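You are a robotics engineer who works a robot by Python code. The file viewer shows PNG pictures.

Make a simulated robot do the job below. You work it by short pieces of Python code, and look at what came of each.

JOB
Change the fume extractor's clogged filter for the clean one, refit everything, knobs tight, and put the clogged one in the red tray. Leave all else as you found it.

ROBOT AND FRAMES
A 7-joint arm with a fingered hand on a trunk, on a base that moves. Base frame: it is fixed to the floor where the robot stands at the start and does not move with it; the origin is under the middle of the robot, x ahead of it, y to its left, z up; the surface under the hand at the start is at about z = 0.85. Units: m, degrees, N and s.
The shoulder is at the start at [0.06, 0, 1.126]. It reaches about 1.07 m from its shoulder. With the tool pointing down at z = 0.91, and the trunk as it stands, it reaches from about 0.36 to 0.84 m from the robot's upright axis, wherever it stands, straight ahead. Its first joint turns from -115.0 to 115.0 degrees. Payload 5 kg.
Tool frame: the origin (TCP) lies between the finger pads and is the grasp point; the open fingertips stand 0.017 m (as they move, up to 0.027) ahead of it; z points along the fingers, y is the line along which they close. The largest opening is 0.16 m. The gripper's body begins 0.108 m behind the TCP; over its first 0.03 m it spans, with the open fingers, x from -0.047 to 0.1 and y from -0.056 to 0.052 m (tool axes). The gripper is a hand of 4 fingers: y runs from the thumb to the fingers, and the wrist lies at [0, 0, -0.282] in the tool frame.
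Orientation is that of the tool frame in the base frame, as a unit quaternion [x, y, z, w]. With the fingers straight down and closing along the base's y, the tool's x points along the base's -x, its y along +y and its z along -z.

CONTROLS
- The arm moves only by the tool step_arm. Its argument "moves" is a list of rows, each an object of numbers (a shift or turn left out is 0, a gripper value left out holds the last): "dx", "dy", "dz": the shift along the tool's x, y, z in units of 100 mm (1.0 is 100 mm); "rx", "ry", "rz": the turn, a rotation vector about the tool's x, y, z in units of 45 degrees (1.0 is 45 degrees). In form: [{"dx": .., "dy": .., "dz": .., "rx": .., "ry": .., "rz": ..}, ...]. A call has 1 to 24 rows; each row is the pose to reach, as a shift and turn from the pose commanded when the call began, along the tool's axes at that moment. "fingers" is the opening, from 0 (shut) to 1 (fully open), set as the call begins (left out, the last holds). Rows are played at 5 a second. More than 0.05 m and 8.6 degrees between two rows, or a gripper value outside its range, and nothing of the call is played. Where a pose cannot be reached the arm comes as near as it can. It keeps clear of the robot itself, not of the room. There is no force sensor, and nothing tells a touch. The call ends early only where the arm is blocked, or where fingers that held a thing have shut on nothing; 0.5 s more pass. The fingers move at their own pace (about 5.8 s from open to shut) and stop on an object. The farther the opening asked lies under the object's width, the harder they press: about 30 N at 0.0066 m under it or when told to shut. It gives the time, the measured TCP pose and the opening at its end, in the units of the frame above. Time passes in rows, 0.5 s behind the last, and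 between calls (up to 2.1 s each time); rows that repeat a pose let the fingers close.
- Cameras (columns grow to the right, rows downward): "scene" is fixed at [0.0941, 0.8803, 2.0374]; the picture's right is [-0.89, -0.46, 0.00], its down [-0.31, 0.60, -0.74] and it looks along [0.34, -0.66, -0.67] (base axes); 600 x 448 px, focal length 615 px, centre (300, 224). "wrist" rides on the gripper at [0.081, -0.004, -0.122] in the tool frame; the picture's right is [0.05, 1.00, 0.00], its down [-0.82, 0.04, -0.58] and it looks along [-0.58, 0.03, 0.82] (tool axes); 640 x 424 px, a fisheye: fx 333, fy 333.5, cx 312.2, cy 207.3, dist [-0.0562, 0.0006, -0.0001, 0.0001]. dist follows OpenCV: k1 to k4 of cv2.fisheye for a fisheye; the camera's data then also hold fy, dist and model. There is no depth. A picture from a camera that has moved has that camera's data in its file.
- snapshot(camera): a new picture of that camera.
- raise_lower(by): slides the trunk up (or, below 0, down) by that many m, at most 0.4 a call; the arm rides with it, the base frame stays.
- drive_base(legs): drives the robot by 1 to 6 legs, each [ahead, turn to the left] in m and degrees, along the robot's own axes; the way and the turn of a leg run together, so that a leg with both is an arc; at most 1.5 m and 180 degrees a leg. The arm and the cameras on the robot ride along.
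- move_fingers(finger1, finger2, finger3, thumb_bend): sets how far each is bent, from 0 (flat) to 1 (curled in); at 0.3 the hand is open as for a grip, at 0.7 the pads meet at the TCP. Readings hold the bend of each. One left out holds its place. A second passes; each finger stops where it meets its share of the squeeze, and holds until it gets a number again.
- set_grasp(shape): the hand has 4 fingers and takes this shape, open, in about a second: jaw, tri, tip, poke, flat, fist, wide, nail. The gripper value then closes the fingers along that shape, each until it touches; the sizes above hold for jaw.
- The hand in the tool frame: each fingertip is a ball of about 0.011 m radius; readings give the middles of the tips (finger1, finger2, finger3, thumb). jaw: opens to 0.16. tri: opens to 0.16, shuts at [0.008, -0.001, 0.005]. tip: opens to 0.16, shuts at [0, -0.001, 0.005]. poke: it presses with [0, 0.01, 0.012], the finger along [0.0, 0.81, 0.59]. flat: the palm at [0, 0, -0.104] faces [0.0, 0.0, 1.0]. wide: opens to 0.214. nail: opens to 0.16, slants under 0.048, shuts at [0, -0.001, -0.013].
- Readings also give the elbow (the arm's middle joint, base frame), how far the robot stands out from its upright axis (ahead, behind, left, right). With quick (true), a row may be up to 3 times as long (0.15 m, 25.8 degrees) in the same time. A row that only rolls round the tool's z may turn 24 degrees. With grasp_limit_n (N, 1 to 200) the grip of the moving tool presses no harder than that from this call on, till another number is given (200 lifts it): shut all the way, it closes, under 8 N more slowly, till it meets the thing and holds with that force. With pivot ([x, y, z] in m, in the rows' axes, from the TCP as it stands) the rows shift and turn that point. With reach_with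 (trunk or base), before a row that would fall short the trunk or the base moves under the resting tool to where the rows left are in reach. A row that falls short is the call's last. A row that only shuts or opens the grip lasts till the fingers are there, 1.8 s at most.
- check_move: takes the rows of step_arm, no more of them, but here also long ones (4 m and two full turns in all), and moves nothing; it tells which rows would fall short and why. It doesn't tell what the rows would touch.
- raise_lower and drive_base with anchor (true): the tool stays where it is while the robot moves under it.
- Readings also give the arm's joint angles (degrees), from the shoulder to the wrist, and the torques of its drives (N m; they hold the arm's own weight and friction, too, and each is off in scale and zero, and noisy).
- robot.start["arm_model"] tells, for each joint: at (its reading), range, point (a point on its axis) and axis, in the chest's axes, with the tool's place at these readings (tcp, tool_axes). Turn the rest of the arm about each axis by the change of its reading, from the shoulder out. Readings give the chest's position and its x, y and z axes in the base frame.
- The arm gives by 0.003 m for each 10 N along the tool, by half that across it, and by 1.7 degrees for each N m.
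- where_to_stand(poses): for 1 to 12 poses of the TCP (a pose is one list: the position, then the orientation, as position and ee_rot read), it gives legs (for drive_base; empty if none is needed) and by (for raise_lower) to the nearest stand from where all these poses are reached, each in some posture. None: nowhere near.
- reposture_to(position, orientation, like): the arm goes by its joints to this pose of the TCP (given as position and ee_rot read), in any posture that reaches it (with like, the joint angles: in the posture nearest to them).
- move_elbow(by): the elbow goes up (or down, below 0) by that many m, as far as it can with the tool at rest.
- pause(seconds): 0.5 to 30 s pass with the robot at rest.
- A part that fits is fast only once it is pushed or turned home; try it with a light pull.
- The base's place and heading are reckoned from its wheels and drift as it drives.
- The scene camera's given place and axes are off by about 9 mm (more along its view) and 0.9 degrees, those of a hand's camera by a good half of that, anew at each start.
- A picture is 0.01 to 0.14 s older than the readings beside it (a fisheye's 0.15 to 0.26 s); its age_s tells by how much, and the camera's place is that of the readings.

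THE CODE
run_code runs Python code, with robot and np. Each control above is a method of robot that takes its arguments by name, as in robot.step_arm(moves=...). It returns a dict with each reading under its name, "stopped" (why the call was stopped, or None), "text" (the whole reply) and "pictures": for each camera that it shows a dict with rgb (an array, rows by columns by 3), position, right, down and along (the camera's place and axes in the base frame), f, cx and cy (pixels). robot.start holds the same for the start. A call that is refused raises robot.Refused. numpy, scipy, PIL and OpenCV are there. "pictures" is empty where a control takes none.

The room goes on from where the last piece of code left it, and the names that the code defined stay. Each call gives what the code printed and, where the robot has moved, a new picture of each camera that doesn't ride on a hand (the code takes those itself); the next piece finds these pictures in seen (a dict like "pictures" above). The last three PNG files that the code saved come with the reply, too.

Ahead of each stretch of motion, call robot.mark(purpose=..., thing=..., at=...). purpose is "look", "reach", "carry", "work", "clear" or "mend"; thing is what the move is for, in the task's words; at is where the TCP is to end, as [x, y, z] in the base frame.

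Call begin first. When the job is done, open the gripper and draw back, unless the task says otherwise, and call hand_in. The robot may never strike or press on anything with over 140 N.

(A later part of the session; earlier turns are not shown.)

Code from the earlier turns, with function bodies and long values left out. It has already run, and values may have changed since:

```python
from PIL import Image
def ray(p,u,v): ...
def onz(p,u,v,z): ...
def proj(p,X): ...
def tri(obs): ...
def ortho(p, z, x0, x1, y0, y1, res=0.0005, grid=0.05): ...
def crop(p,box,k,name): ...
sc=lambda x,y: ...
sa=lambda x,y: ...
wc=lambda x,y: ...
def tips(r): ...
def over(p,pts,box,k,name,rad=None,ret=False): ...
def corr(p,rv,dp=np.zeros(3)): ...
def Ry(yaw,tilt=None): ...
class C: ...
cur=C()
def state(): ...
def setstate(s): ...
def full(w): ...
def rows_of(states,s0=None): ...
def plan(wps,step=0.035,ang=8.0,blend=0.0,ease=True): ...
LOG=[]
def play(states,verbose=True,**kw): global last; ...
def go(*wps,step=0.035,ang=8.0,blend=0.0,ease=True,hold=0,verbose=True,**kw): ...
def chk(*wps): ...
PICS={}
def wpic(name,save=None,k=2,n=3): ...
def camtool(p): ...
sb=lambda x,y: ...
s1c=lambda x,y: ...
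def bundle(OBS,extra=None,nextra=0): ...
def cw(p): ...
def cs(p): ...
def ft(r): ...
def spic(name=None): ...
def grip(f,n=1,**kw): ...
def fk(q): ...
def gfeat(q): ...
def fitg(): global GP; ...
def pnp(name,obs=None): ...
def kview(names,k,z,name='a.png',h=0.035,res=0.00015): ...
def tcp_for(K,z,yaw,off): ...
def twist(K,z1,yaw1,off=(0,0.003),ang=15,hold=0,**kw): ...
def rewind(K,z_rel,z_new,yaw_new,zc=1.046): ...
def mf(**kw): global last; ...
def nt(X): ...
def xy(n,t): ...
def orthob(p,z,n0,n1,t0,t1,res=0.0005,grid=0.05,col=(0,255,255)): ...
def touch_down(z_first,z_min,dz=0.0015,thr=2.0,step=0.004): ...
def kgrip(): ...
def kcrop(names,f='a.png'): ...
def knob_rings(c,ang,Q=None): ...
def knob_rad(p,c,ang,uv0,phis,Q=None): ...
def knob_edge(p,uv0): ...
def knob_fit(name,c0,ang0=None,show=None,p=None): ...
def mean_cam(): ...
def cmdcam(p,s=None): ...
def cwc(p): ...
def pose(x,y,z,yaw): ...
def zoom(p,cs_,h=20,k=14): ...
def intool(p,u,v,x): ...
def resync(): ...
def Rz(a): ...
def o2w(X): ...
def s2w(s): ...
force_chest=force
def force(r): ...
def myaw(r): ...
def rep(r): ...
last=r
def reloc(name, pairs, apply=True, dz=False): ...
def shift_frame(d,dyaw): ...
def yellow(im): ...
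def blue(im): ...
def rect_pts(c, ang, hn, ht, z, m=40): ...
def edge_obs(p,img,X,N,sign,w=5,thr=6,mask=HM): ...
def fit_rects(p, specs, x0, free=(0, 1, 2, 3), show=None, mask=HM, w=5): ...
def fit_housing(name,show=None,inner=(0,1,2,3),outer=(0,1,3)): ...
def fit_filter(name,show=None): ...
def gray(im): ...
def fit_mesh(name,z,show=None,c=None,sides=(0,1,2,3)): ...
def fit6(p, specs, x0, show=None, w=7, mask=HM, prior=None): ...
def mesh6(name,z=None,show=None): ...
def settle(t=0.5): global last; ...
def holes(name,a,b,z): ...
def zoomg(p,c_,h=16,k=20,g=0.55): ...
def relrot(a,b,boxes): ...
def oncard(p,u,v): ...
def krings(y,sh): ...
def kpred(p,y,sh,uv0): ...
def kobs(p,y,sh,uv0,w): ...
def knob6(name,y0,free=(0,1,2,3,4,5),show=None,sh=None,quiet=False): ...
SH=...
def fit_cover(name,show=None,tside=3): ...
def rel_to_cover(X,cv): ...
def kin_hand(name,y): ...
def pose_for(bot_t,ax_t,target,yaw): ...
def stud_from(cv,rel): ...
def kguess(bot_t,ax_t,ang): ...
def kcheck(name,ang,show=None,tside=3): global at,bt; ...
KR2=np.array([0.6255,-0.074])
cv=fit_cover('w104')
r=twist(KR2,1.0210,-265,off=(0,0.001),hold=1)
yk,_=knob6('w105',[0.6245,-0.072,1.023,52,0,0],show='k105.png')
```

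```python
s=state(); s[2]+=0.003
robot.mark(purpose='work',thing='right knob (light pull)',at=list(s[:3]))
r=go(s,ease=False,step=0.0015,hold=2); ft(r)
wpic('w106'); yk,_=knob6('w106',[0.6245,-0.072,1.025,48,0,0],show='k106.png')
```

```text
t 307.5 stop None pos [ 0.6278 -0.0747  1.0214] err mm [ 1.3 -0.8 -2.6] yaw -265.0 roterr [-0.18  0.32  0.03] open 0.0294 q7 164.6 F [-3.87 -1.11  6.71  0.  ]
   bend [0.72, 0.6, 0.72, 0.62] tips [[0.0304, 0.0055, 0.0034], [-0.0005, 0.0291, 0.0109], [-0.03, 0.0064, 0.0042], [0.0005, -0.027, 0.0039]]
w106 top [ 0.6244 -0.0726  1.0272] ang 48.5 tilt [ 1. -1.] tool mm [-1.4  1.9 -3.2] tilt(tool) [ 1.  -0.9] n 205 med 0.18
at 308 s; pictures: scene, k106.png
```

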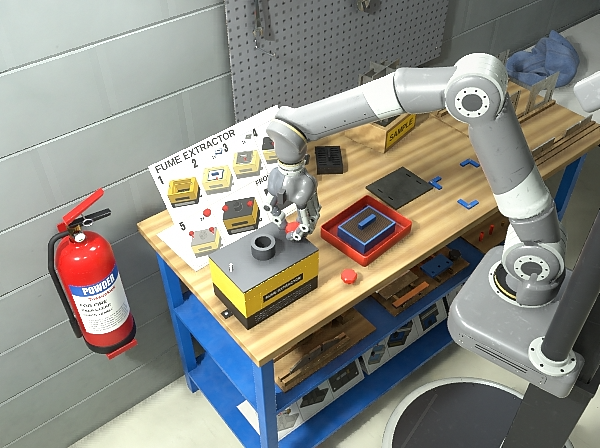

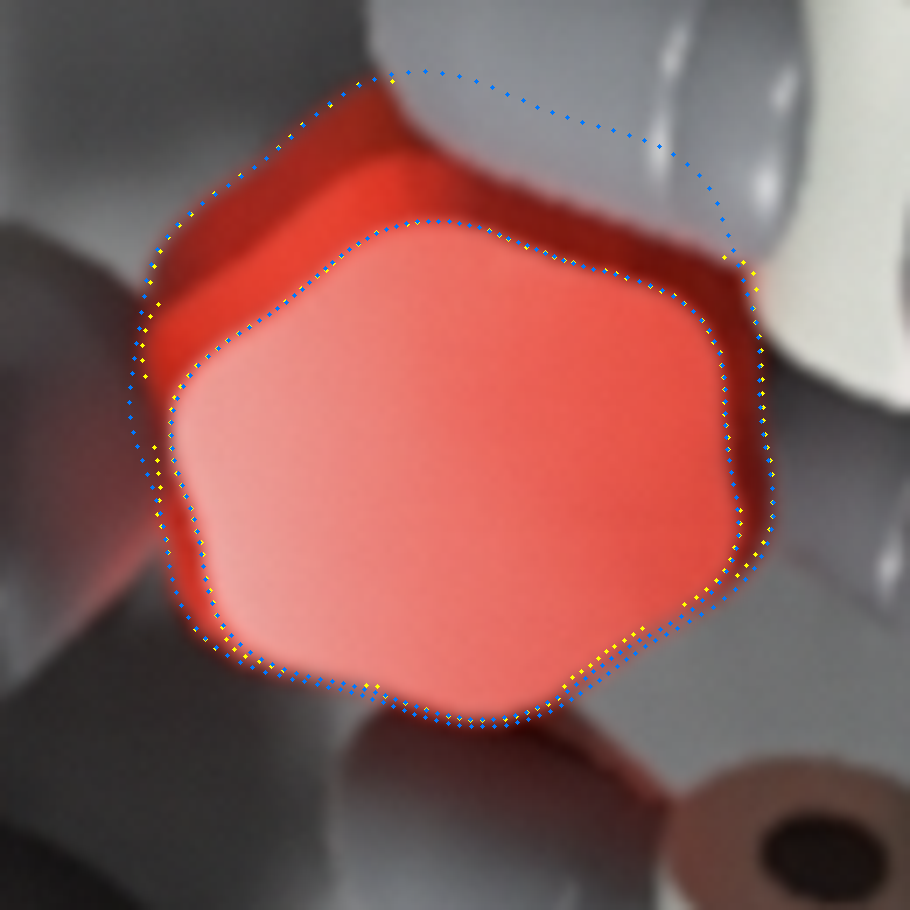

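```python
for s,r in LOG[:60]:
    try:
        f=np.round(force_chest(r),2)
    except Exception as e: f=None
    print(r['time'],np.round(s[:4],4),'open',r['opening'],'q7',r['joint angles'][6],'tq7',r[[k for k in r if 'torque' in k][0]][6],f)
print(list(PICS.keys())[:50])
```

```text
3.2 [  0.56  -0.11   1.11 -35.  ] open 0.0962 q7 -84.7 tq7 -0.02 [0.14 0.26 0.73 0.02]
6.6 [   0.61   -0.08    1.1  -150.  ] open 0.0578 q7 30.9 tq7 -0.02 [ 0.19 -0.13 -0.12  0.01]
9.1 [   0.624   -0.071    1.068 -265.   ] open 0.0581 q7 143.2 tq7 -0.05 [-0.43 -0.26  0.86  0.04]
10.4 [   0.6266   -0.0736    1.0195 -265.    ] open 0.052 q7 144.8 tq7 0.07 [ 0.3   0.39  0.2  -0.07]
13.9 [   0.6266   -0.0736    1.0195 -265.    ] open 0.0207 q7 144.8 tq7 -0.1 [-6.97 -0.67  0.52  0.1 ]
15.5 [   0.6266   -0.0736    1.0195 -225.    ] open 0.0202 q7 108.7 tq7 -0.07 [-1.69 -4.15 -0.88  0.06]
19.6 [ 0.6266 -0.0736  1.0215 35.    ] open 0.0169 q7 -134.0 tq7 0.0 [-6.45  7.18  1.56  0.02]
20.1 [ 0.6266 -0.0736  1.025  35.    ] open 0.0167 q7 -134.1 tq7 -0.07 [-8.7   6.07  8.61  0.07]
21.6 [ 0.6266 -0.0736  1.022  35.    ] open 0.0581 q7 -133.8 tq7 0.03 [ 0.1  -0.17  0.1  -0.04]
25.7 [   0.6264   -0.0742    1.0212 -265.    ] open 0.051 q7 145.8 tq7 -0.13 [-0.22  0.23 -0.33  0.13]
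28.4 [   0.6264   -0.0742    1.0212 -265.    ] open 0.0206 q7 145.7 tq7 -0.05 [-9.26  0.01  1.95  0.05]
33.3 [ 0.6281 -0.0767  1.0245 35.    ] open 0.0166 q7 -134.0 tq7 -0.04 [-5.38  5.51  3.26  0.05]
35.6 [ 0.6264 -0.0742  1.024  35.    ] open 0.0239 q7 -133.6 tq7 0.0 [0.2  0.28 0.59 0.01]
36.7 [ 0.6264 -0.0742  1.027  35.    ] open 0.0238 q7 -133.8 tq7 -0.01 [0.82 0.22 7.52 0.01]
37.8 [ 0.6264 -0.0742  1.024  35.    ] open 0.053 q7 -133.7 tq7 0.02 [ 0.07 -0.02 -0.57 -0.02]
41.9 [   0.6264   -0.0742    1.0215 -265.    ] open 0.0529 q7 146.9 tq7 -0.02 [ 0.68  0.52 -0.63  0.02]
43.2 [   0.6264   -0.0742    1.0215 -265.    ] open 0.0289 q7 146.7 tq7 -0.03 [-6.56 -1.02  0.89  0.03]
48.1 [ 0.6264 -0.0742  1.0255 35.    ] open 0.0289 q7 -132.7 tq7 0.03 [-1.39  4.6   1.09 -0.02]
49.2 [ 0.6264 -0.0742  1.0295 35.    ] open 0.0288 q7 -133.0 tq7 0.02 [-0.4   4.33  7.44 -0.02]
50.5 [ 0.6264 -0.0742  1.026  35.    ] open 0.0528 q7 -132.9 tq7 0.0 [-0.25 -0.24  0.09  0.  ]
54.8 [   0.6264   -0.0742    1.0255 -276.    ] open 0.0533 q7 158.3 tq7 -0.02 [0.34 0.19 0.03 0.03]
55.2 [   0.6264   -0.0742    1.0227 -276.    ] open 0.0533 q7 158.3 tq7 0.0 [ 0.35  0.23 -0.17 -0.  ]
64.0 [ 0.6264 -0.0742  1.0265 44.    ] open 0.0316 q7 -141.3 tq7 0.07 [-0.41  0.81 -0.61 -0.07]
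64.8 [ 0.6264 -0.0742  1.034  44.    ] open 0.0315 q7 -141.8 tq7 0.02 [-2.81  1.99  0.43 -0.02]
65.8 [ 0.6264 -0.0742  1.058  44.    ] open 0.0294 q7 -144.0 tq7 -0.04 [ 0.18  0.28 -0.58  0.04]
68.7 [ 0.6912 -0.2207  0.885  40.    ] open 0.0293 q7 -147.0 tq7 0.07 [ 0.49 -0.15  0.77 -0.07]
69.6 [ 0.6912 -0.2207  0.876  40.    ] open 0.0294 q7 -146.7 tq7 0.02 [-0.33 -0.35 -3.15 -0.02]
72.2 [ 0.6912 -0.2207  0.876  40.    ] open 0.0548 q7 -146.6 tq7 0.04 [ 0.04  0.29  0.03 -0.03]
76.9 [   0.7001    0.0962    1.042  -264.5   ] open 0.0539 q7 161.1 tq7 0.01 [ 0.06  0.42 -0.65 -0.01]
77.7 [   0.7005    0.0958    1.02   -264.5   ] open 0.0539 q7 162.4 tq7 0.02 [ 0.28  0.66  0.39 -0.01]
80.5 [   0.7005    0.0958    1.0201 -224.5   ] open 0.0308 q7 124.8 tq7 -0.04 [-1.54 -1.31  1.31  0.04]
84.8 [ 0.7005  0.0958  1.021  35.5   ] open 0.0307 q7 -122.2 tq7 -0.09 [-3.31  3.07 -0.25  0.09]
86.5 [ 0.7005  0.0958  1.021  35.5   ] open 0.0535 q7 -121.8 tq7 0.02 [ 0.67  0.3   0.12 -0.02]
90.6 [   0.7005    0.0958    1.021  -264.5   ] open 0.0533 q7 162.9 tq7 -0.01 [ 0.   -0.07 -0.47  0.02]
96.5 [ 0.7005  0.0958  1.025  35.5   ] open 0.0309 q7 -122.4 tq7 -0.02 [1.25 3.92 1.92 0.02]
97.7 [ 0.7005  0.0958  1.024  35.5   ] open 0.0543 q7 -122.2 tq7 0.06 [ 0.    0.16 -0.34 -0.06]
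102.0 [   0.7005    0.0958    1.022  -271.    ] open 0.0518 q7 169.3 tq7 -0.06 [ 0.18  0.12 -0.59  0.06]
108.0 [ 0.7005  0.0958  1.0235 35.    ] open 0.0293 q7 -121.4 tq7 -0.06 [-2.31  4.74  0.88  0.07]
109.3 [ 0.7005  0.0958  1.0235 35.    ] open 0.0555 q7 -121.0 tq7 0.08 [ 0.12 -0.09 -0.36 -0.08]
113.0 [   0.7005    0.0958    1.0238 -219.    ] open 0.0526 q7 121.0 tq7 -0.03 [-0.22 -0.04  0.17  0.03]
118.8 [ 0.7015  0.0955  1.028  72.    ] open 0.0294 q7 -158.3 tq7 0.05 [-1.9   2.18  0.1  -0.04]
119.4 [ 0.7015  0.0955  1.033  72.    ] open 0.0294 q7 -158.6 tq7 0.06 [-2.41  1.74  1.11 -0.06]
120.7 [ 0.7015  0.0955  1.06   72.    ] open 0.0285 q7 -161.0 tq7 0.06 [ 0.11  0.48  0.44 -0.05]
125.3 [ 0.488  -0.1186  0.886  40.    ] open 0.0284 q7 -121.4 tq7 0.02 [-0.19 -0.13 -0.11 -0.01]
126.1 [ 0.488  -0.1186  0.8775 40.    ] open 0.0278 q7 -121.0 tq7 -0.01 [ 0.66 -0.1  -5.16  0.01]
128.8 [ 0.488  -0.1186  0.8775 40.    ] open 0.058 q7 -120.7 tq7 0.05 [ 0.01  0.04  0.42 -0.05]
132.4 [  0.6634   0.0108   1.019  -76.    ] open 0.0762 q7 -17.9 tq7 -0.06 [-0.38  0.08  0.88  0.06]
135.2 [  0.6634   0.0108   1.019  -76.    ] open 0.0404 q7 -17.9 tq7 0.06 [ 0.39  0.15  1.53 -0.06]
136.2 [  0.6634   0.0108   1.028  -76.    ] open 0.0403 q7 -18.7 tq7 -0.04 [-0.06  0.07  2.96  0.03]
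137.3 [  0.6634   0.0108   1.052  -76.    ] open 0.0403 q7 -20.8 tq7 -0.04 [-0.14  0.19  1.83  0.04]
142.0 [   0.3515   -0.4518    0.925  -166.    ] open 0.0403 q7 13.0 tq7 -0.07 [-0.06  0.49  3.93  0.07]
143.3 [   0.3515   -0.4518    0.885  -166.    ] open 0.0403 q7 16.7 tq7 0.03 [-0.21 -0.47  2.57 -0.04]
143.9 [   0.3515   -0.4518    0.879  -166.    ] open 0.0403 q7 17.1 tq7 0.11 [ 0.65 -0.2  -2.9  -0.1 ]
145.3 [   0.3515   -0.4518    0.879  -166.    ] open 0.0764 q7 17.0 tq7 -0.01 [-0.56  0.15  0.15  0.  ]
146.4 [   0.3515   -0.4518    0.93   -166.    ] open 0.0758 q7 13.3 tq7 -0.06 [0.17 0.23 0.68 0.06]
150.3 [   0.6629    0.0106    1.03   -113.45  ] open 0.0338 q7 16.7 tq7 0.08 [-0.09  0.26 -0.19 -0.08]
151.9 [   0.6629    0.0106    0.9875 -113.45  ] open 0.0255 q7 20.3 tq7 0.03 [ 0.15  0.34 -1.25 -0.02]
153.4 [   0.6629    0.0106    0.9875 -113.45  ] open 0.0114 q7 20.3 tq7 0.06 [-0.44 -0.09  1.53 -0.06]
154.5 [   0.6629    0.0106    0.996  -113.45  ] open 0.0114 q7 19.5 tq7 0.01 [-1.12  0.2   1.07 -0.02]
155.7 [   0.6629    0.0106    1.03   -113.45  ] open 0.0115 q7 16.6 tq7 -0.02 [0.05 0.44 0.33 0.02]
['w0', 'w1', 'w2', 'w3', 's0', 's1', 'w4', 'w5', 'w6', 'w7', 'w7b', 'w8', 'w9', 'w10', 'w11', 'w12', 'w13', 'w14', 'w15', 'w16', 'w17', 'w18', 'w19', 'w20', 'w21', 'w22', 'w23', 'w24', 'w25', 'w26', 'w27', 'w28', 'w29', 'w30', 'wl2', 'w31', 'w32', 'w33', 'w34', 'w35', 'w36', 'w37', 'w38', 'w39', 'w40', 'w41', 'w42', 'w43', 'w44', 'w45']
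at 308 s; pictures: none, as the robot has not moved
```

```python
robot.mark(purpose='reach',thing='right knob',at=[*KR2,1.0205])
r=rewind(KR2,1.024,1.0205,48.5)
robot.mark(purpose='work',thing='right knob',at=[*KR2,1.0200])
kgrip()
wpic('w107'); yk,_=knob6('w107',[0.6255,-0.073,1.023,48,0,0])
r=twist(KR2,1.0200,-90,off=(0,0.001),hold=1); ft(r)
wpic('w108'); yk,_=knob6('w108',[0.6245,-0.073,1.023,-90+15,0,0],show='k108.png')
```

```text
t 308.8 stop None pos [ 0.6256 -0.0736  1.0227] err mm [ 0.1  0.4 -1.3] yaw -265.0 roterr [-0.25  0.07  0.19] open 0.0549 q7 164.6 F [ 0.56  0.32 -0.34  0.03]
t 313.1 stop None pos [ 0.6253 -0.0729  1.0221] err mm [-0.2  1.1  1.6] yaw 48.5 roterr [-0.15  0.06  0.23] open 0.0532 q7 -129.4 F [-0.27  0.22  0.54 -0.03]
t 314.3 stop None pos [ 0.6272 -0.0754  1.0211] err mm [ 1.7 -1.4  0.6] yaw 48.5 roterr [-0.21 -0.1   0.08] open 0.0304 q7 -129.6 F [-6.17  2.97 -1.74  0.02]
   bend [0.72, 0.59, 0.72, 0.64] tips [[0.0306, 0.0071, 0.0029], [-0.0003, 0.0297, 0.0098], [-0.03, 0.0071, 0.0033], [0.0002, -0.0264, 0.0049]]
w107 top [ 0.6253 -0.0732  1.022 ] ang 48.7 tilt [-0.  -0.3] tool mm [-0.5  0.7 -1.5] tilt(tool) [ 0.2 -0.2] n 181 med 0.13
t 317.2 stop None pos [ 0.6228 -0.0742  1.0189] err mm [-1.7 -0.2 -1.1] yaw -90.0 roterr [-0.08 -0.24  0.08] open 0.0307 q7 -0.9 F [ 1.63  2.04  1.55 -0.06]
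   bend [0.72, 0.6, 0.72, 0.62] tips [[0.0308, 0.0061, 0.0024], [0.0007, 0.028, 0.0097], [-0.0302, 0.0057, 0.0029], [0.0003, -0.0294, 0.0047]]
w108 top [ 0.6241 -0.0759  1.0229] ang -82.6 tilt [-0.1  0.1] tool mm [-1.9 -0.4 -2.9] tilt(tool) [ 0.1 -0.1] n 154 med 0.20
at 317 s; pictures: scene, k108.png
```

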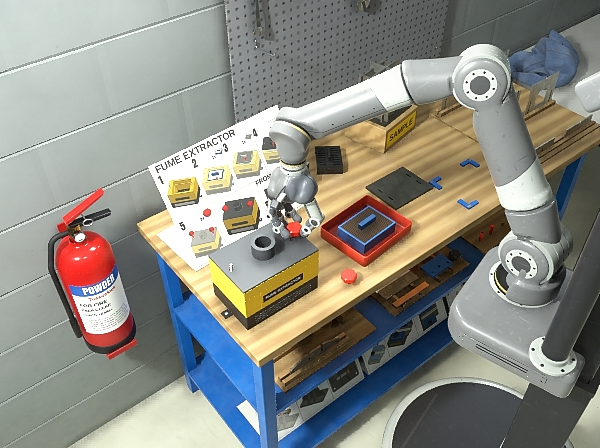

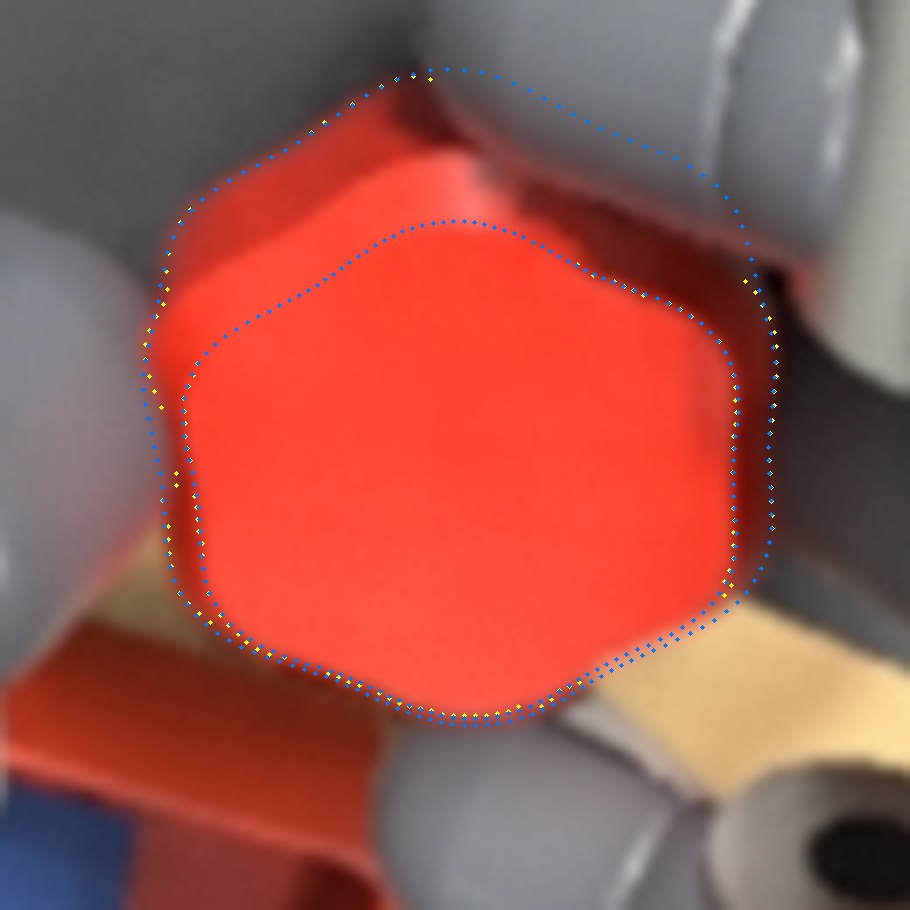

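```python
NW=109
def kang(K,guess,show=None):
    global NW
    nm='w%d'%NW; NW+=1; wpic(nm)
    best=None
    y,_=knob6(nm,[K[0]-0.0005,K[1],cur.p[2]+0.0025,guess,0,0],free=(0,1,2,3),show=show)
    return y
def tighten(K,a0,step=25,nmax=6,qmax=165,thr=0.18):
    a=a0
    for i in range(nmax):
        if last['joint angles'][6]+step>qmax: print('wrist limit'); break
        r=twist(K,cur.p[2]-0.00125*step/360,cur.yaw-step,off=(0,0.001),hold=0)
        y=kang(K,a-step*0.7,show='kt.png'); d=a-y[3]; a=y[3]
        print('   knob advanced %.1f lag %.1f Tz %.2f'%(d,a-cur.yaw,force(r)[3]))
        if r['stopped'] or d<0.6*step or abs(force(r)[3])>thr: break
    ft(last)
    return a
aR=tighten(KR2,-82.6,step=30)
```

```text
t 318.2 stop None pos [ 0.6224 -0.074   1.0194] err mm [-2.2 -0.5 -0.5] yaw -120.0 roterr [-0.31  0.08  0.06] open 0.03 q7 27.8 F [ 3.3  -0.46  2.06 -0.02]
w109 top [ 0.6251 -0.0757  1.0233] ang -111.2 tilt [0. 0.] tool mm [-1.7  1.5 -3.5] tilt(tool) [0. 0.] n 153 med 0.26
   knob advanced 28.6 lag 8.8 Tz -0.02
t 319.2 stop None pos [ 0.623  -0.0733  1.0196] err mm [-2.  -0.2 -0.2] yaw -150.0 roterr [-0.33 -0.09 -0.11] open 0.0293 q7 56.2 F [ 3.44 -0.76  0.05 -0.03]
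w110 top [ 0.6246 -0.0755  1.0235] ang -140.4 tilt [0. 0.] tool mm [-1.5  1.8 -3.7] tilt(tool) [0. 0.] n 138 med 0.20
   knob advanced 29.2 lag 9.6 Tz -0.03
t 320.3 stop None pos [ 0.6241 -0.0718  1.0187] err mm [-1.4  1.2 -1. ] yaw -180.0 roterr [-0.34 -0.12  0.11] open 0.0293 q7 84.1 F [ 2.01 -2.25  2.74 -0.11]
w111 top [ 0.624  -0.0754  1.0231] ang -169.6 tilt [0. 0.] tool mm [-1.5  2.4 -3.4] tilt(tool) [0. 0.] n 135 med 0.24
   knob advanced 29.2 lag 10.4 Tz -0.11
t 321.3 stop None pos [ 0.6244 -0.0749  1.0188] err mm [-1.6 -1.7 -0.8] yaw -210.0 roterr [ 0.08 -0.14 -0.03] open 0.032 q7 111.3 F [ 2.84 -1.09  1.83  0.  ]
w112 top [ 0.6242 -0.0751  1.0236] ang -193.0 tilt [0. 0.] tool mm [-0.6  2.6 -4. ] tilt(tool) [0. 0.] n 155 med 0.21
   knob advanced 23.4 lag 17.0 Tz 0.00
t 322.4 stop None pos [ 0.6269 -0.0764  1.0177] err mm [ 0.5 -2.9 -1.8] yaw -240.0 roterr [-0.21 -0.14 -0.1 ] open 0.0312 q7 140.2 F [-2.05  2.96  1.77 -0.21]
w113 top [ 0.6225 -0.0705  1.0155] ang -218.9 tilt [0. 0.] tool mm [-4.6  1.9  3.9] tilt(tool) [0. 0.] n 92 med 0.63
   knob advanced 25.9 lag 21.1 Tz -0.21
   bend [0.72, 0.61, 0.72, 0.61] tips [[0.0306, 0.005, 0.0041], [-0.0003, 0.0267, 0.01], [-0.0298, 0.0065, 0.0037], [-0.0005, -0.028, 0.0026]]
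at 322 s; pictures: scene, kt.png
```

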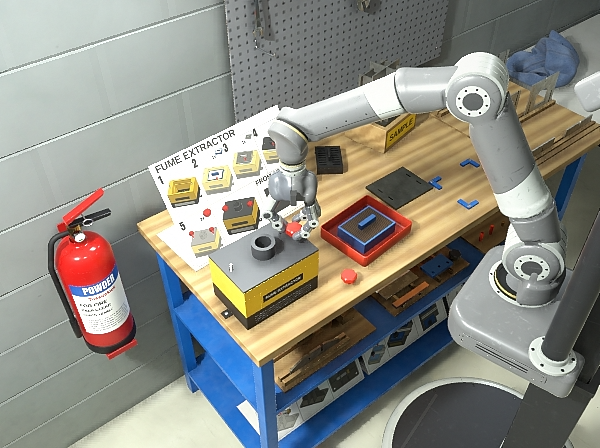

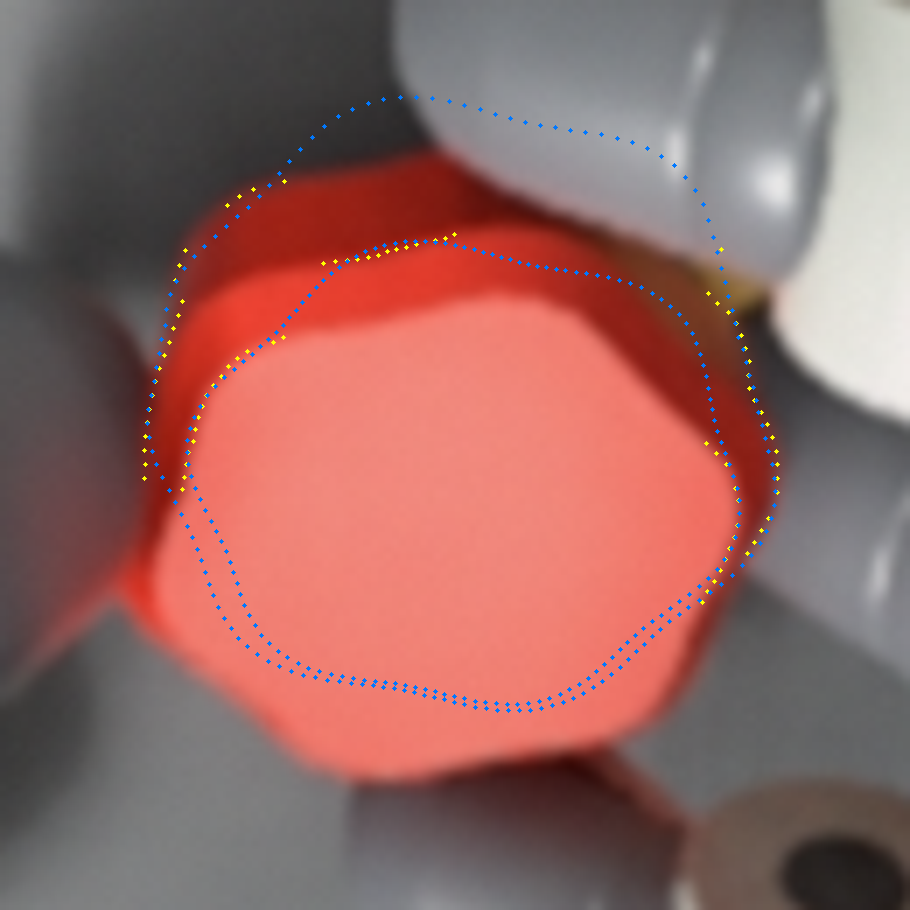

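```python
def kfit_any(nm,K,z=1.0225,angs=(0,15,30,45),base=0,show=None):
    best=None
    s=PICS[nm]['cmd'];Rt=Ry(s[3])
    for dx in(-0.006,-0.003,0,0.003):
        for a in angs:
            c=np.r_[K,z]+Rt.apply([dx,0,0])
            try: y,(p,uv0,ob,ok)=knob6(nm,[*c,base+a,0,0],free=(0,1,2,3),quiet=True)
            except Exception as e: continue
            res=np.abs(np.concatenate(kpred(p,y,SH,uv0))-ob)[ok]; sc=(res<0.5).sum()
            if best is None or sc>best[0]: best=(sc,y)
    return knob6(nm,best[1],free=(0,1,2,3),show=show)[0]
y=kfit_any('w113',KR2,base=-220,show='kt.png')
Image.fromarray(PICS['w113']['rgb']).resize((1280,848),Image.BICUBIC).save('w113.png')
Image.fromarray(PICS['w112']['rgb']).resize((1280,848),Image.BICUBIC).save('w112.png')
```

```text
w113 top [ 0.6242 -0.0702  1.0241] ang -192.8 tilt [0. 0.] tool mm [-4.   0.2 -4.6] tilt(tool) [0. 0.] n 204 med 0.20
at 322 s; pictures: kt.png, w113.png, w112.png
```

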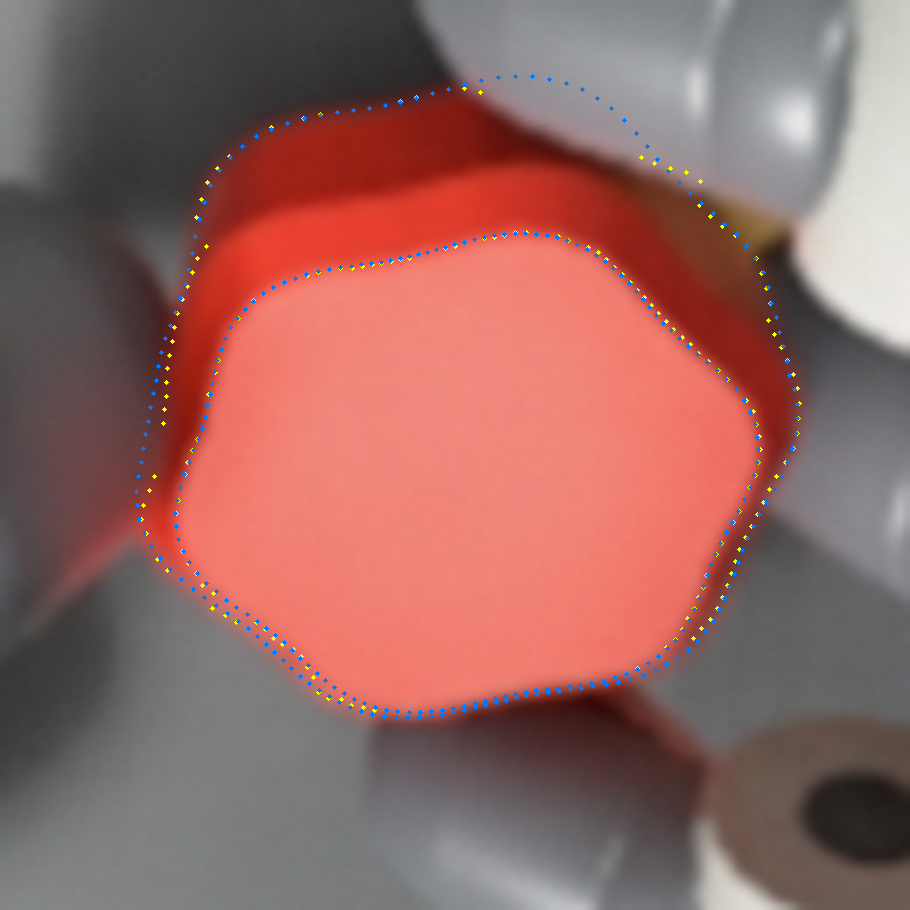

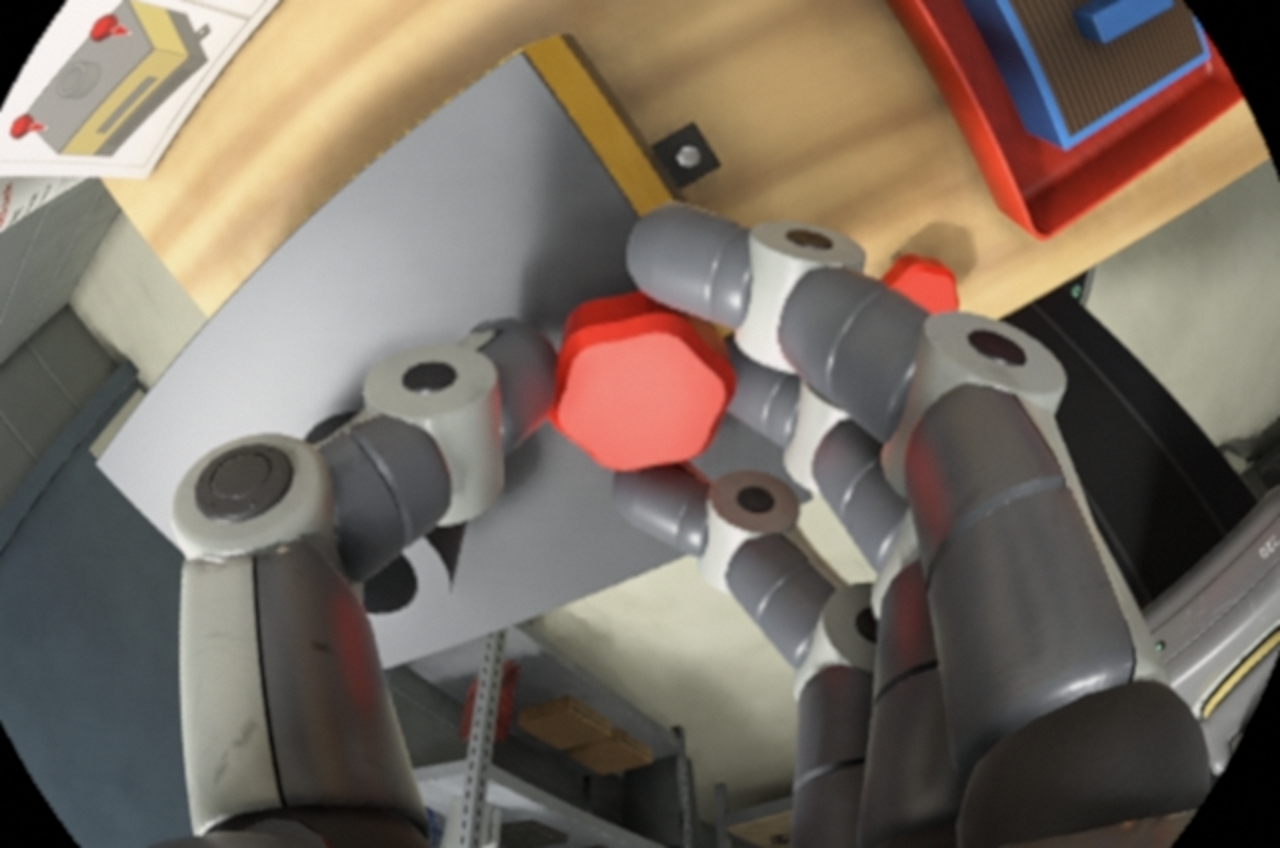

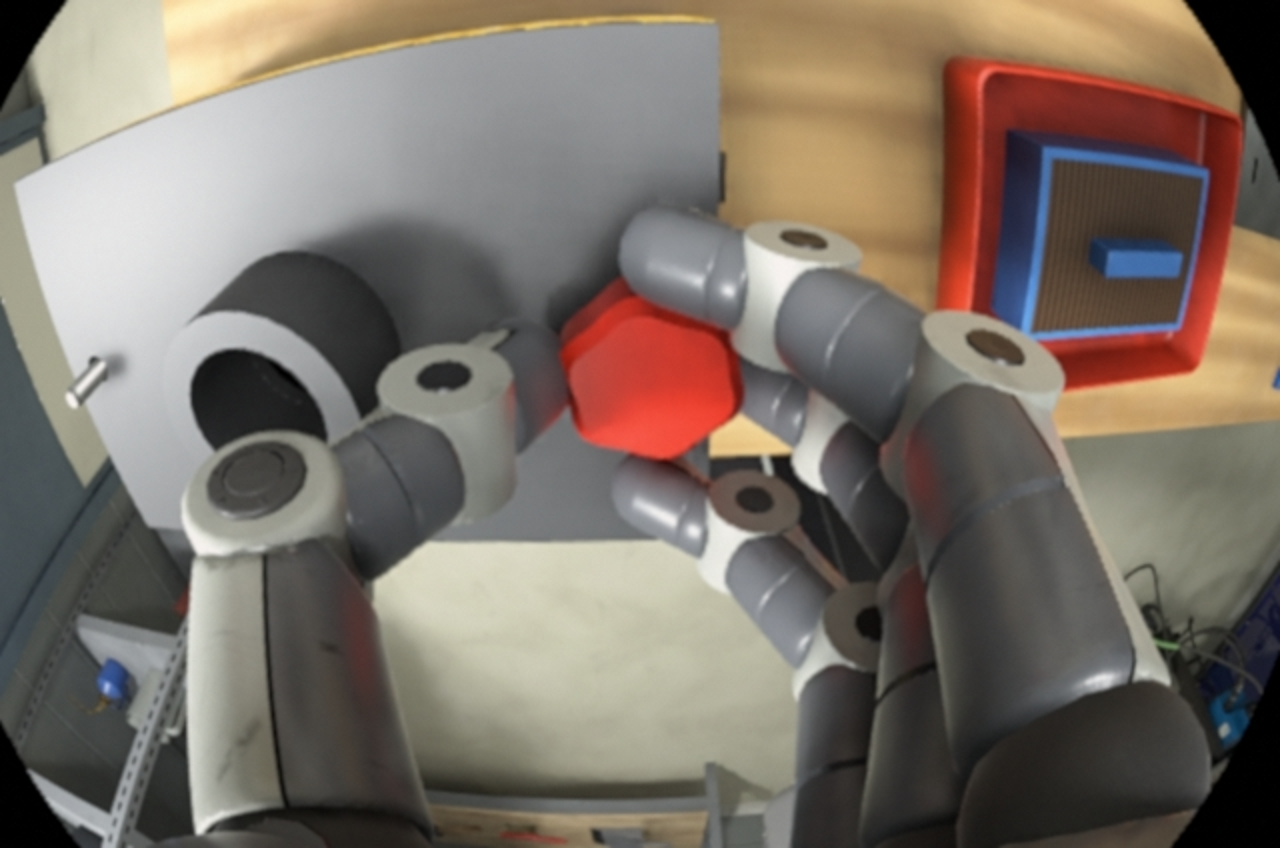

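```python
robot.mark(purpose='work',thing='right knob (final snug)',at=[*KR2,1.0190])
r=twist(KR2,1.0190,-250,off=(-0.001,0.001),ang=6,hold=3,fingers=0.0); ft(r)
wpic('w114'); y=kfit_any('w114',KR2,base=-220)
r=twist(KR2,1.0190,-270,off=(-0.001,0.001),ang=6,hold=1); ft(r)
wpic('w115',save='w115.png'); y=kfit_any('w115',KR2,base=-220,show='kt.png'); NW=116
print(r['text'])
```

```text
t 323.7 stop None pos [ 0.6281 -0.0753  1.0173] err mm [ 1.4 -0.7 -1.7] yaw -250.0 roterr [-0.54  0.23  0.2 ] open 0.0167 q7 149.2 F [-4.75 -0.47  2.41 -0.32]
   bend [0.76, 0.6, 0.74, 0.63] tips [[0.0299, -0.0036, 0.0007], [0.0, 0.029, 0.0096], [-0.03, 0.0015, 0.0031], [-0.0005, -0.0258, 0.003]]
w114 top [ 0.623  -0.0715  1.0238] ang -198.5 tilt [0. 0.] tool mm [-4.2  2.5 -4.8] tilt(tool) [0. 0.] n 155 med 0.25
t 325.2 stop None pos [ 0.6282 -0.0773  1.0175] err mm [ 1.7 -2.3 -1.5] yaw -270.0 roterr [-0.49  0.48  0.9 ] open 0.0167 q7 167.0 F [-3.53  2.78  3.92 -0.59]
   bend [0.76, 0.6, 0.73, 0.63] tips [[0.0299, -0.0036, 0.0007], [0.0, 0.029, 0.0096], [-0.0299, 0.0027, 0.0026], [-0.0005, -0.0258, 0.003]]
w115 top [ 0.624  -0.0709  1.024 ] ang -216.4 tilt [0. 0.] tool mm [-4.1  2.5 -5. ] tilt(tool) [0. 0.] n 150 med 0.22
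time: 325.2
position: [0.6253, -0.0842, 1.0175]
ee_rot: [0.709, -0.705, 0.0, 0.006]
opening: 0.0167
shape: jaw
bend: [0.76, 0.6, 0.73, 0.63]
fingertips: [[0.0299, -0.0036, 0.0007], [0.0, 0.029, 0.0096], [-0.0299, 0.0027, 0.0026], [-0.0005, -0.0258, 0.003]]
joint angles: [-19.0, 23.0, -3.4, 98.0, -18.2, 69.7, 167.0]
joint torques: [-1.05, -24.57, 0.52, -11.96, 0.92, 1.29, 0.6]
elbow: [0.2701, -0.121, 1.4689]
joints allow a turn about the tool's z of: [10.0, -360.0]
trunk travel left (down, up): [-0.736, 0.254]
robot x, y, heading: [0.0263, -0.1453, -8.6]
stands out: [0.665, 0.302, 0.345, 0.345]
chest position: [0.0263, -0.1434, 1.1278]
chest axes: [[0.9884, -0.1517, -0.0007], [0.1517, 0.9884, 0.0001], [0.0007, -0.0002, 1.0]]
at 325 s; pictures: scene, w115.png, kt.png
```

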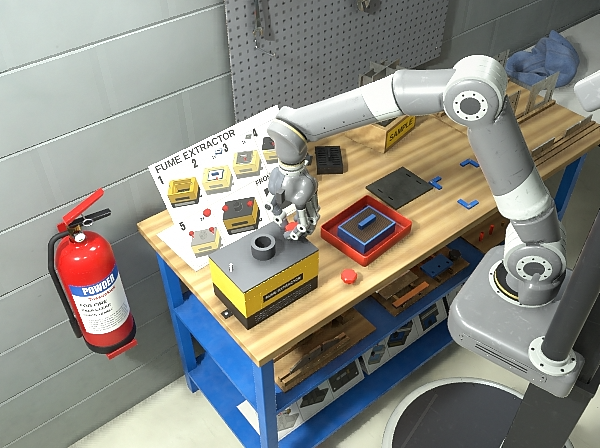

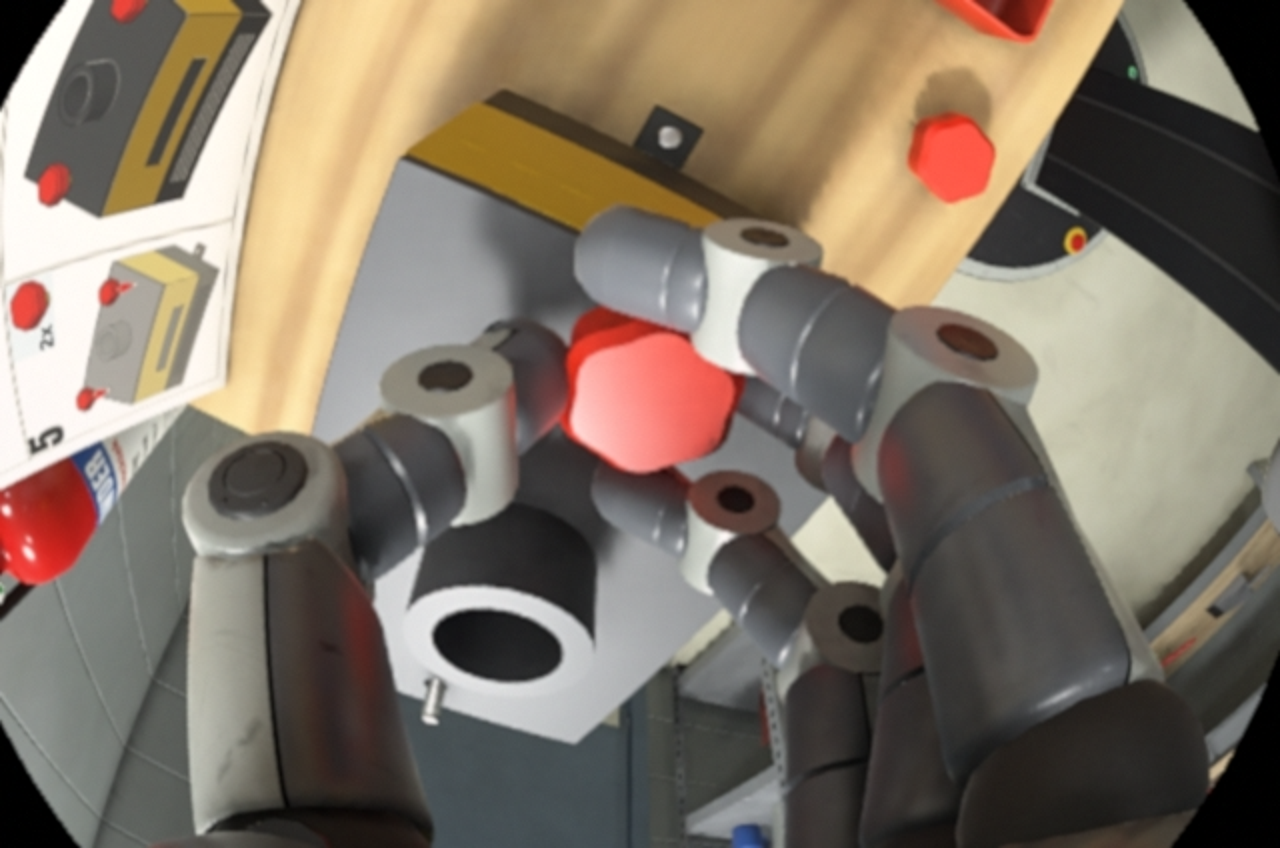

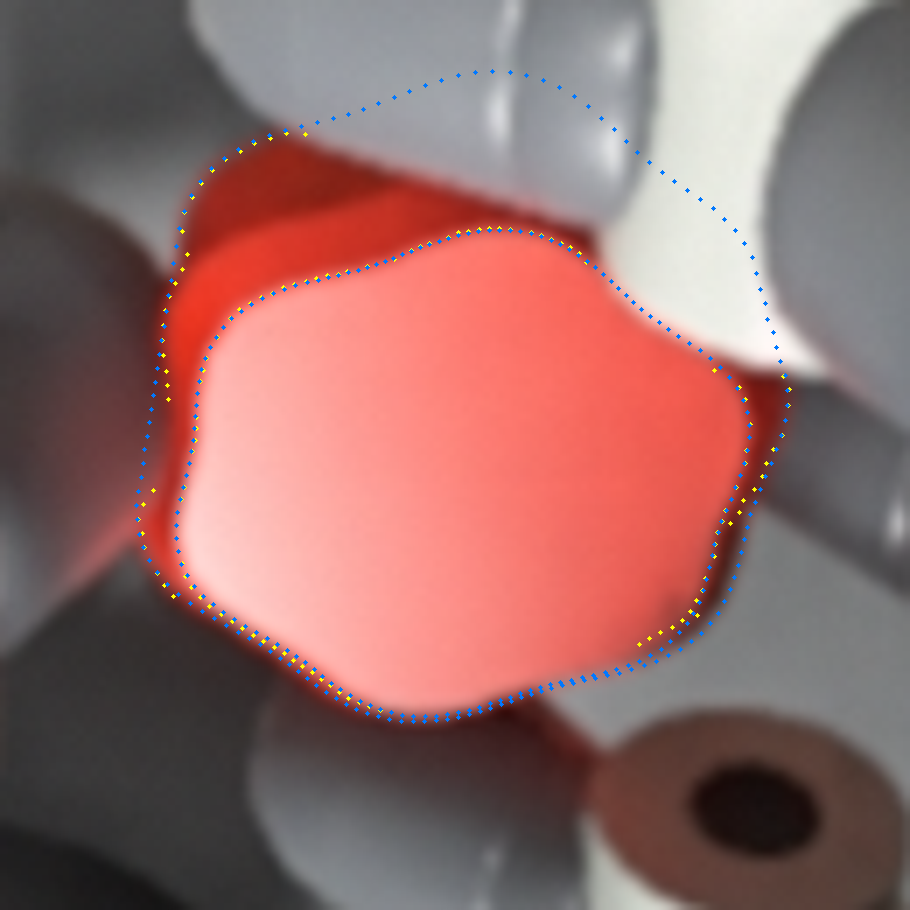

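```python
KL=np.array([0.7005,0.0958])
for nm,K in [('w4',KR2),('w5',KR2),('w6',KR2),('w7',KR2),('w9',KR2),('w27',KL),('w28',KL),('w29',KL),('w30',KL),('w31',KL),('w34',KL),('w36',KL)]:
    y=kfit_any(nm,K,z=1.0225,base=PICS[nm]['cmd'][3]-22); print('     lag',round((y[3]-PICS[nm]['cmd'][3]+30)%60-30,1),'mod60',round(y[3]%60,1))
# the instruction sheet again
print([k for k in PICS if k.startswith('w')][-5:])
Image.fromarray(PICS['w2']['rgb']).resize((1280,848),Image.BICUBIC).save('a.png')
Image.fromarray(PICS['w26']['rgb']).resize((1280,848),Image.BICUBIC).save('b.png')
Image.fromarray(PICS['w38']['rgb']).resize((1280,848),Image.BICUBIC).save('c.png')
```

```text
w4 top [ 0.6264 -0.0733  1.0191] ang -262.7 tilt [0. 0.] tool mm [-0.3  0.2  0.4] tilt(tool) [0. 0.] n 222 med 0.20
     lag 2.3 mod60 37.3
w5 top [ 0.6244 -0.0735  1.0232] ang -262.6 tilt [0. 0.] tool mm [-0.3  2.2 -3.7] tilt(tool) [0. 0.] n 152 med 0.20
     lag 2.4 mod60 37.4
w6 top [ 0.6241 -0.0755  1.0225] ang -221.5 tilt [0. 0.] tool mm [-0.5  3.1 -3. ] tilt(tool) [0. 0.] n 162 med 0.22
     lag 3.5 mod60 18.5
w7 top [ 0.6248 -0.0708  1.0241] ang 37.9 tilt [0. 0.] tool mm [-0.1  3.3 -2.6] tilt(tool) [0. 0.] n 70 med 0.31
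     lag 2.9 mod60 37.9
w9 top [ 0.6282 -0.0755  1.0242] ang 36.0 tilt [0. 0.] tool mm [-0.2 -2.5 -2.2] tilt(tool) [0. 0.] n 217 med 0.19
     lag 1.0 mod60 36.0
w27 top [0.6999 0.0965 1.0229] ang -263.0 tilt [0. 0.] tool mm [-0.8  0.6 -2.9] tilt(tool) [0. 0.] n 199 med 0.20
     lag 1.5 mod60 37.0
w28 top [0.6986 0.095  1.0228] ang -223.5 tilt [0. 0.] tool mm [-0.8  1.8 -2.7] tilt(tool) [0. 0.] n 181 med 0.19
     lag 1.0 mod60 16.5
w29 top [0.7012 0.0959 1.0238] ang 95.3 tilt [0. 0.] tool mm [-0.6 -0.3 -2.8] tilt(tool) [0. 0.] n 142 med 0.20
     lag -0.2 mod60 35.3
w30 top [0.6991 0.0988 1.0227] ang -264.5 tilt [0. 0.] tool mm [-3.1  1.1 -1.7] tilt(tool) [0. 0.] n 209 med 0.18
     lag 0.0 mod60 35.5
w31 top [0.7022 0.0956 1.0228] ang 23.6 tilt [0. 0.] tool mm [-1.3 -1.1  1.2] tilt(tool) [0. 0.] n 197 med 0.19
     lag -11.9 mod60 23.6
w34 top [0.7031 0.0957 1.024 ] ang 20.9 tilt [0. 0.] tool mm [-2.1 -1.6 -0.5] tilt(tool) [0. 0.] n 191 med 0.21
     lag -14.1 mod60 20.9
w36 top [0.6999 0.1007 1.0263] ang 60.5 tilt [0. 0.] tool mm [-4.4  3.1  1.7] tilt(tool) [0. 0.] n 188 med 0.60
     lag -11.5 mod60 0.5
['w111', 'w112', 'w113', 'w114', 'w115']
at 325 s; pictures: a.png, b.png, c.png
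```

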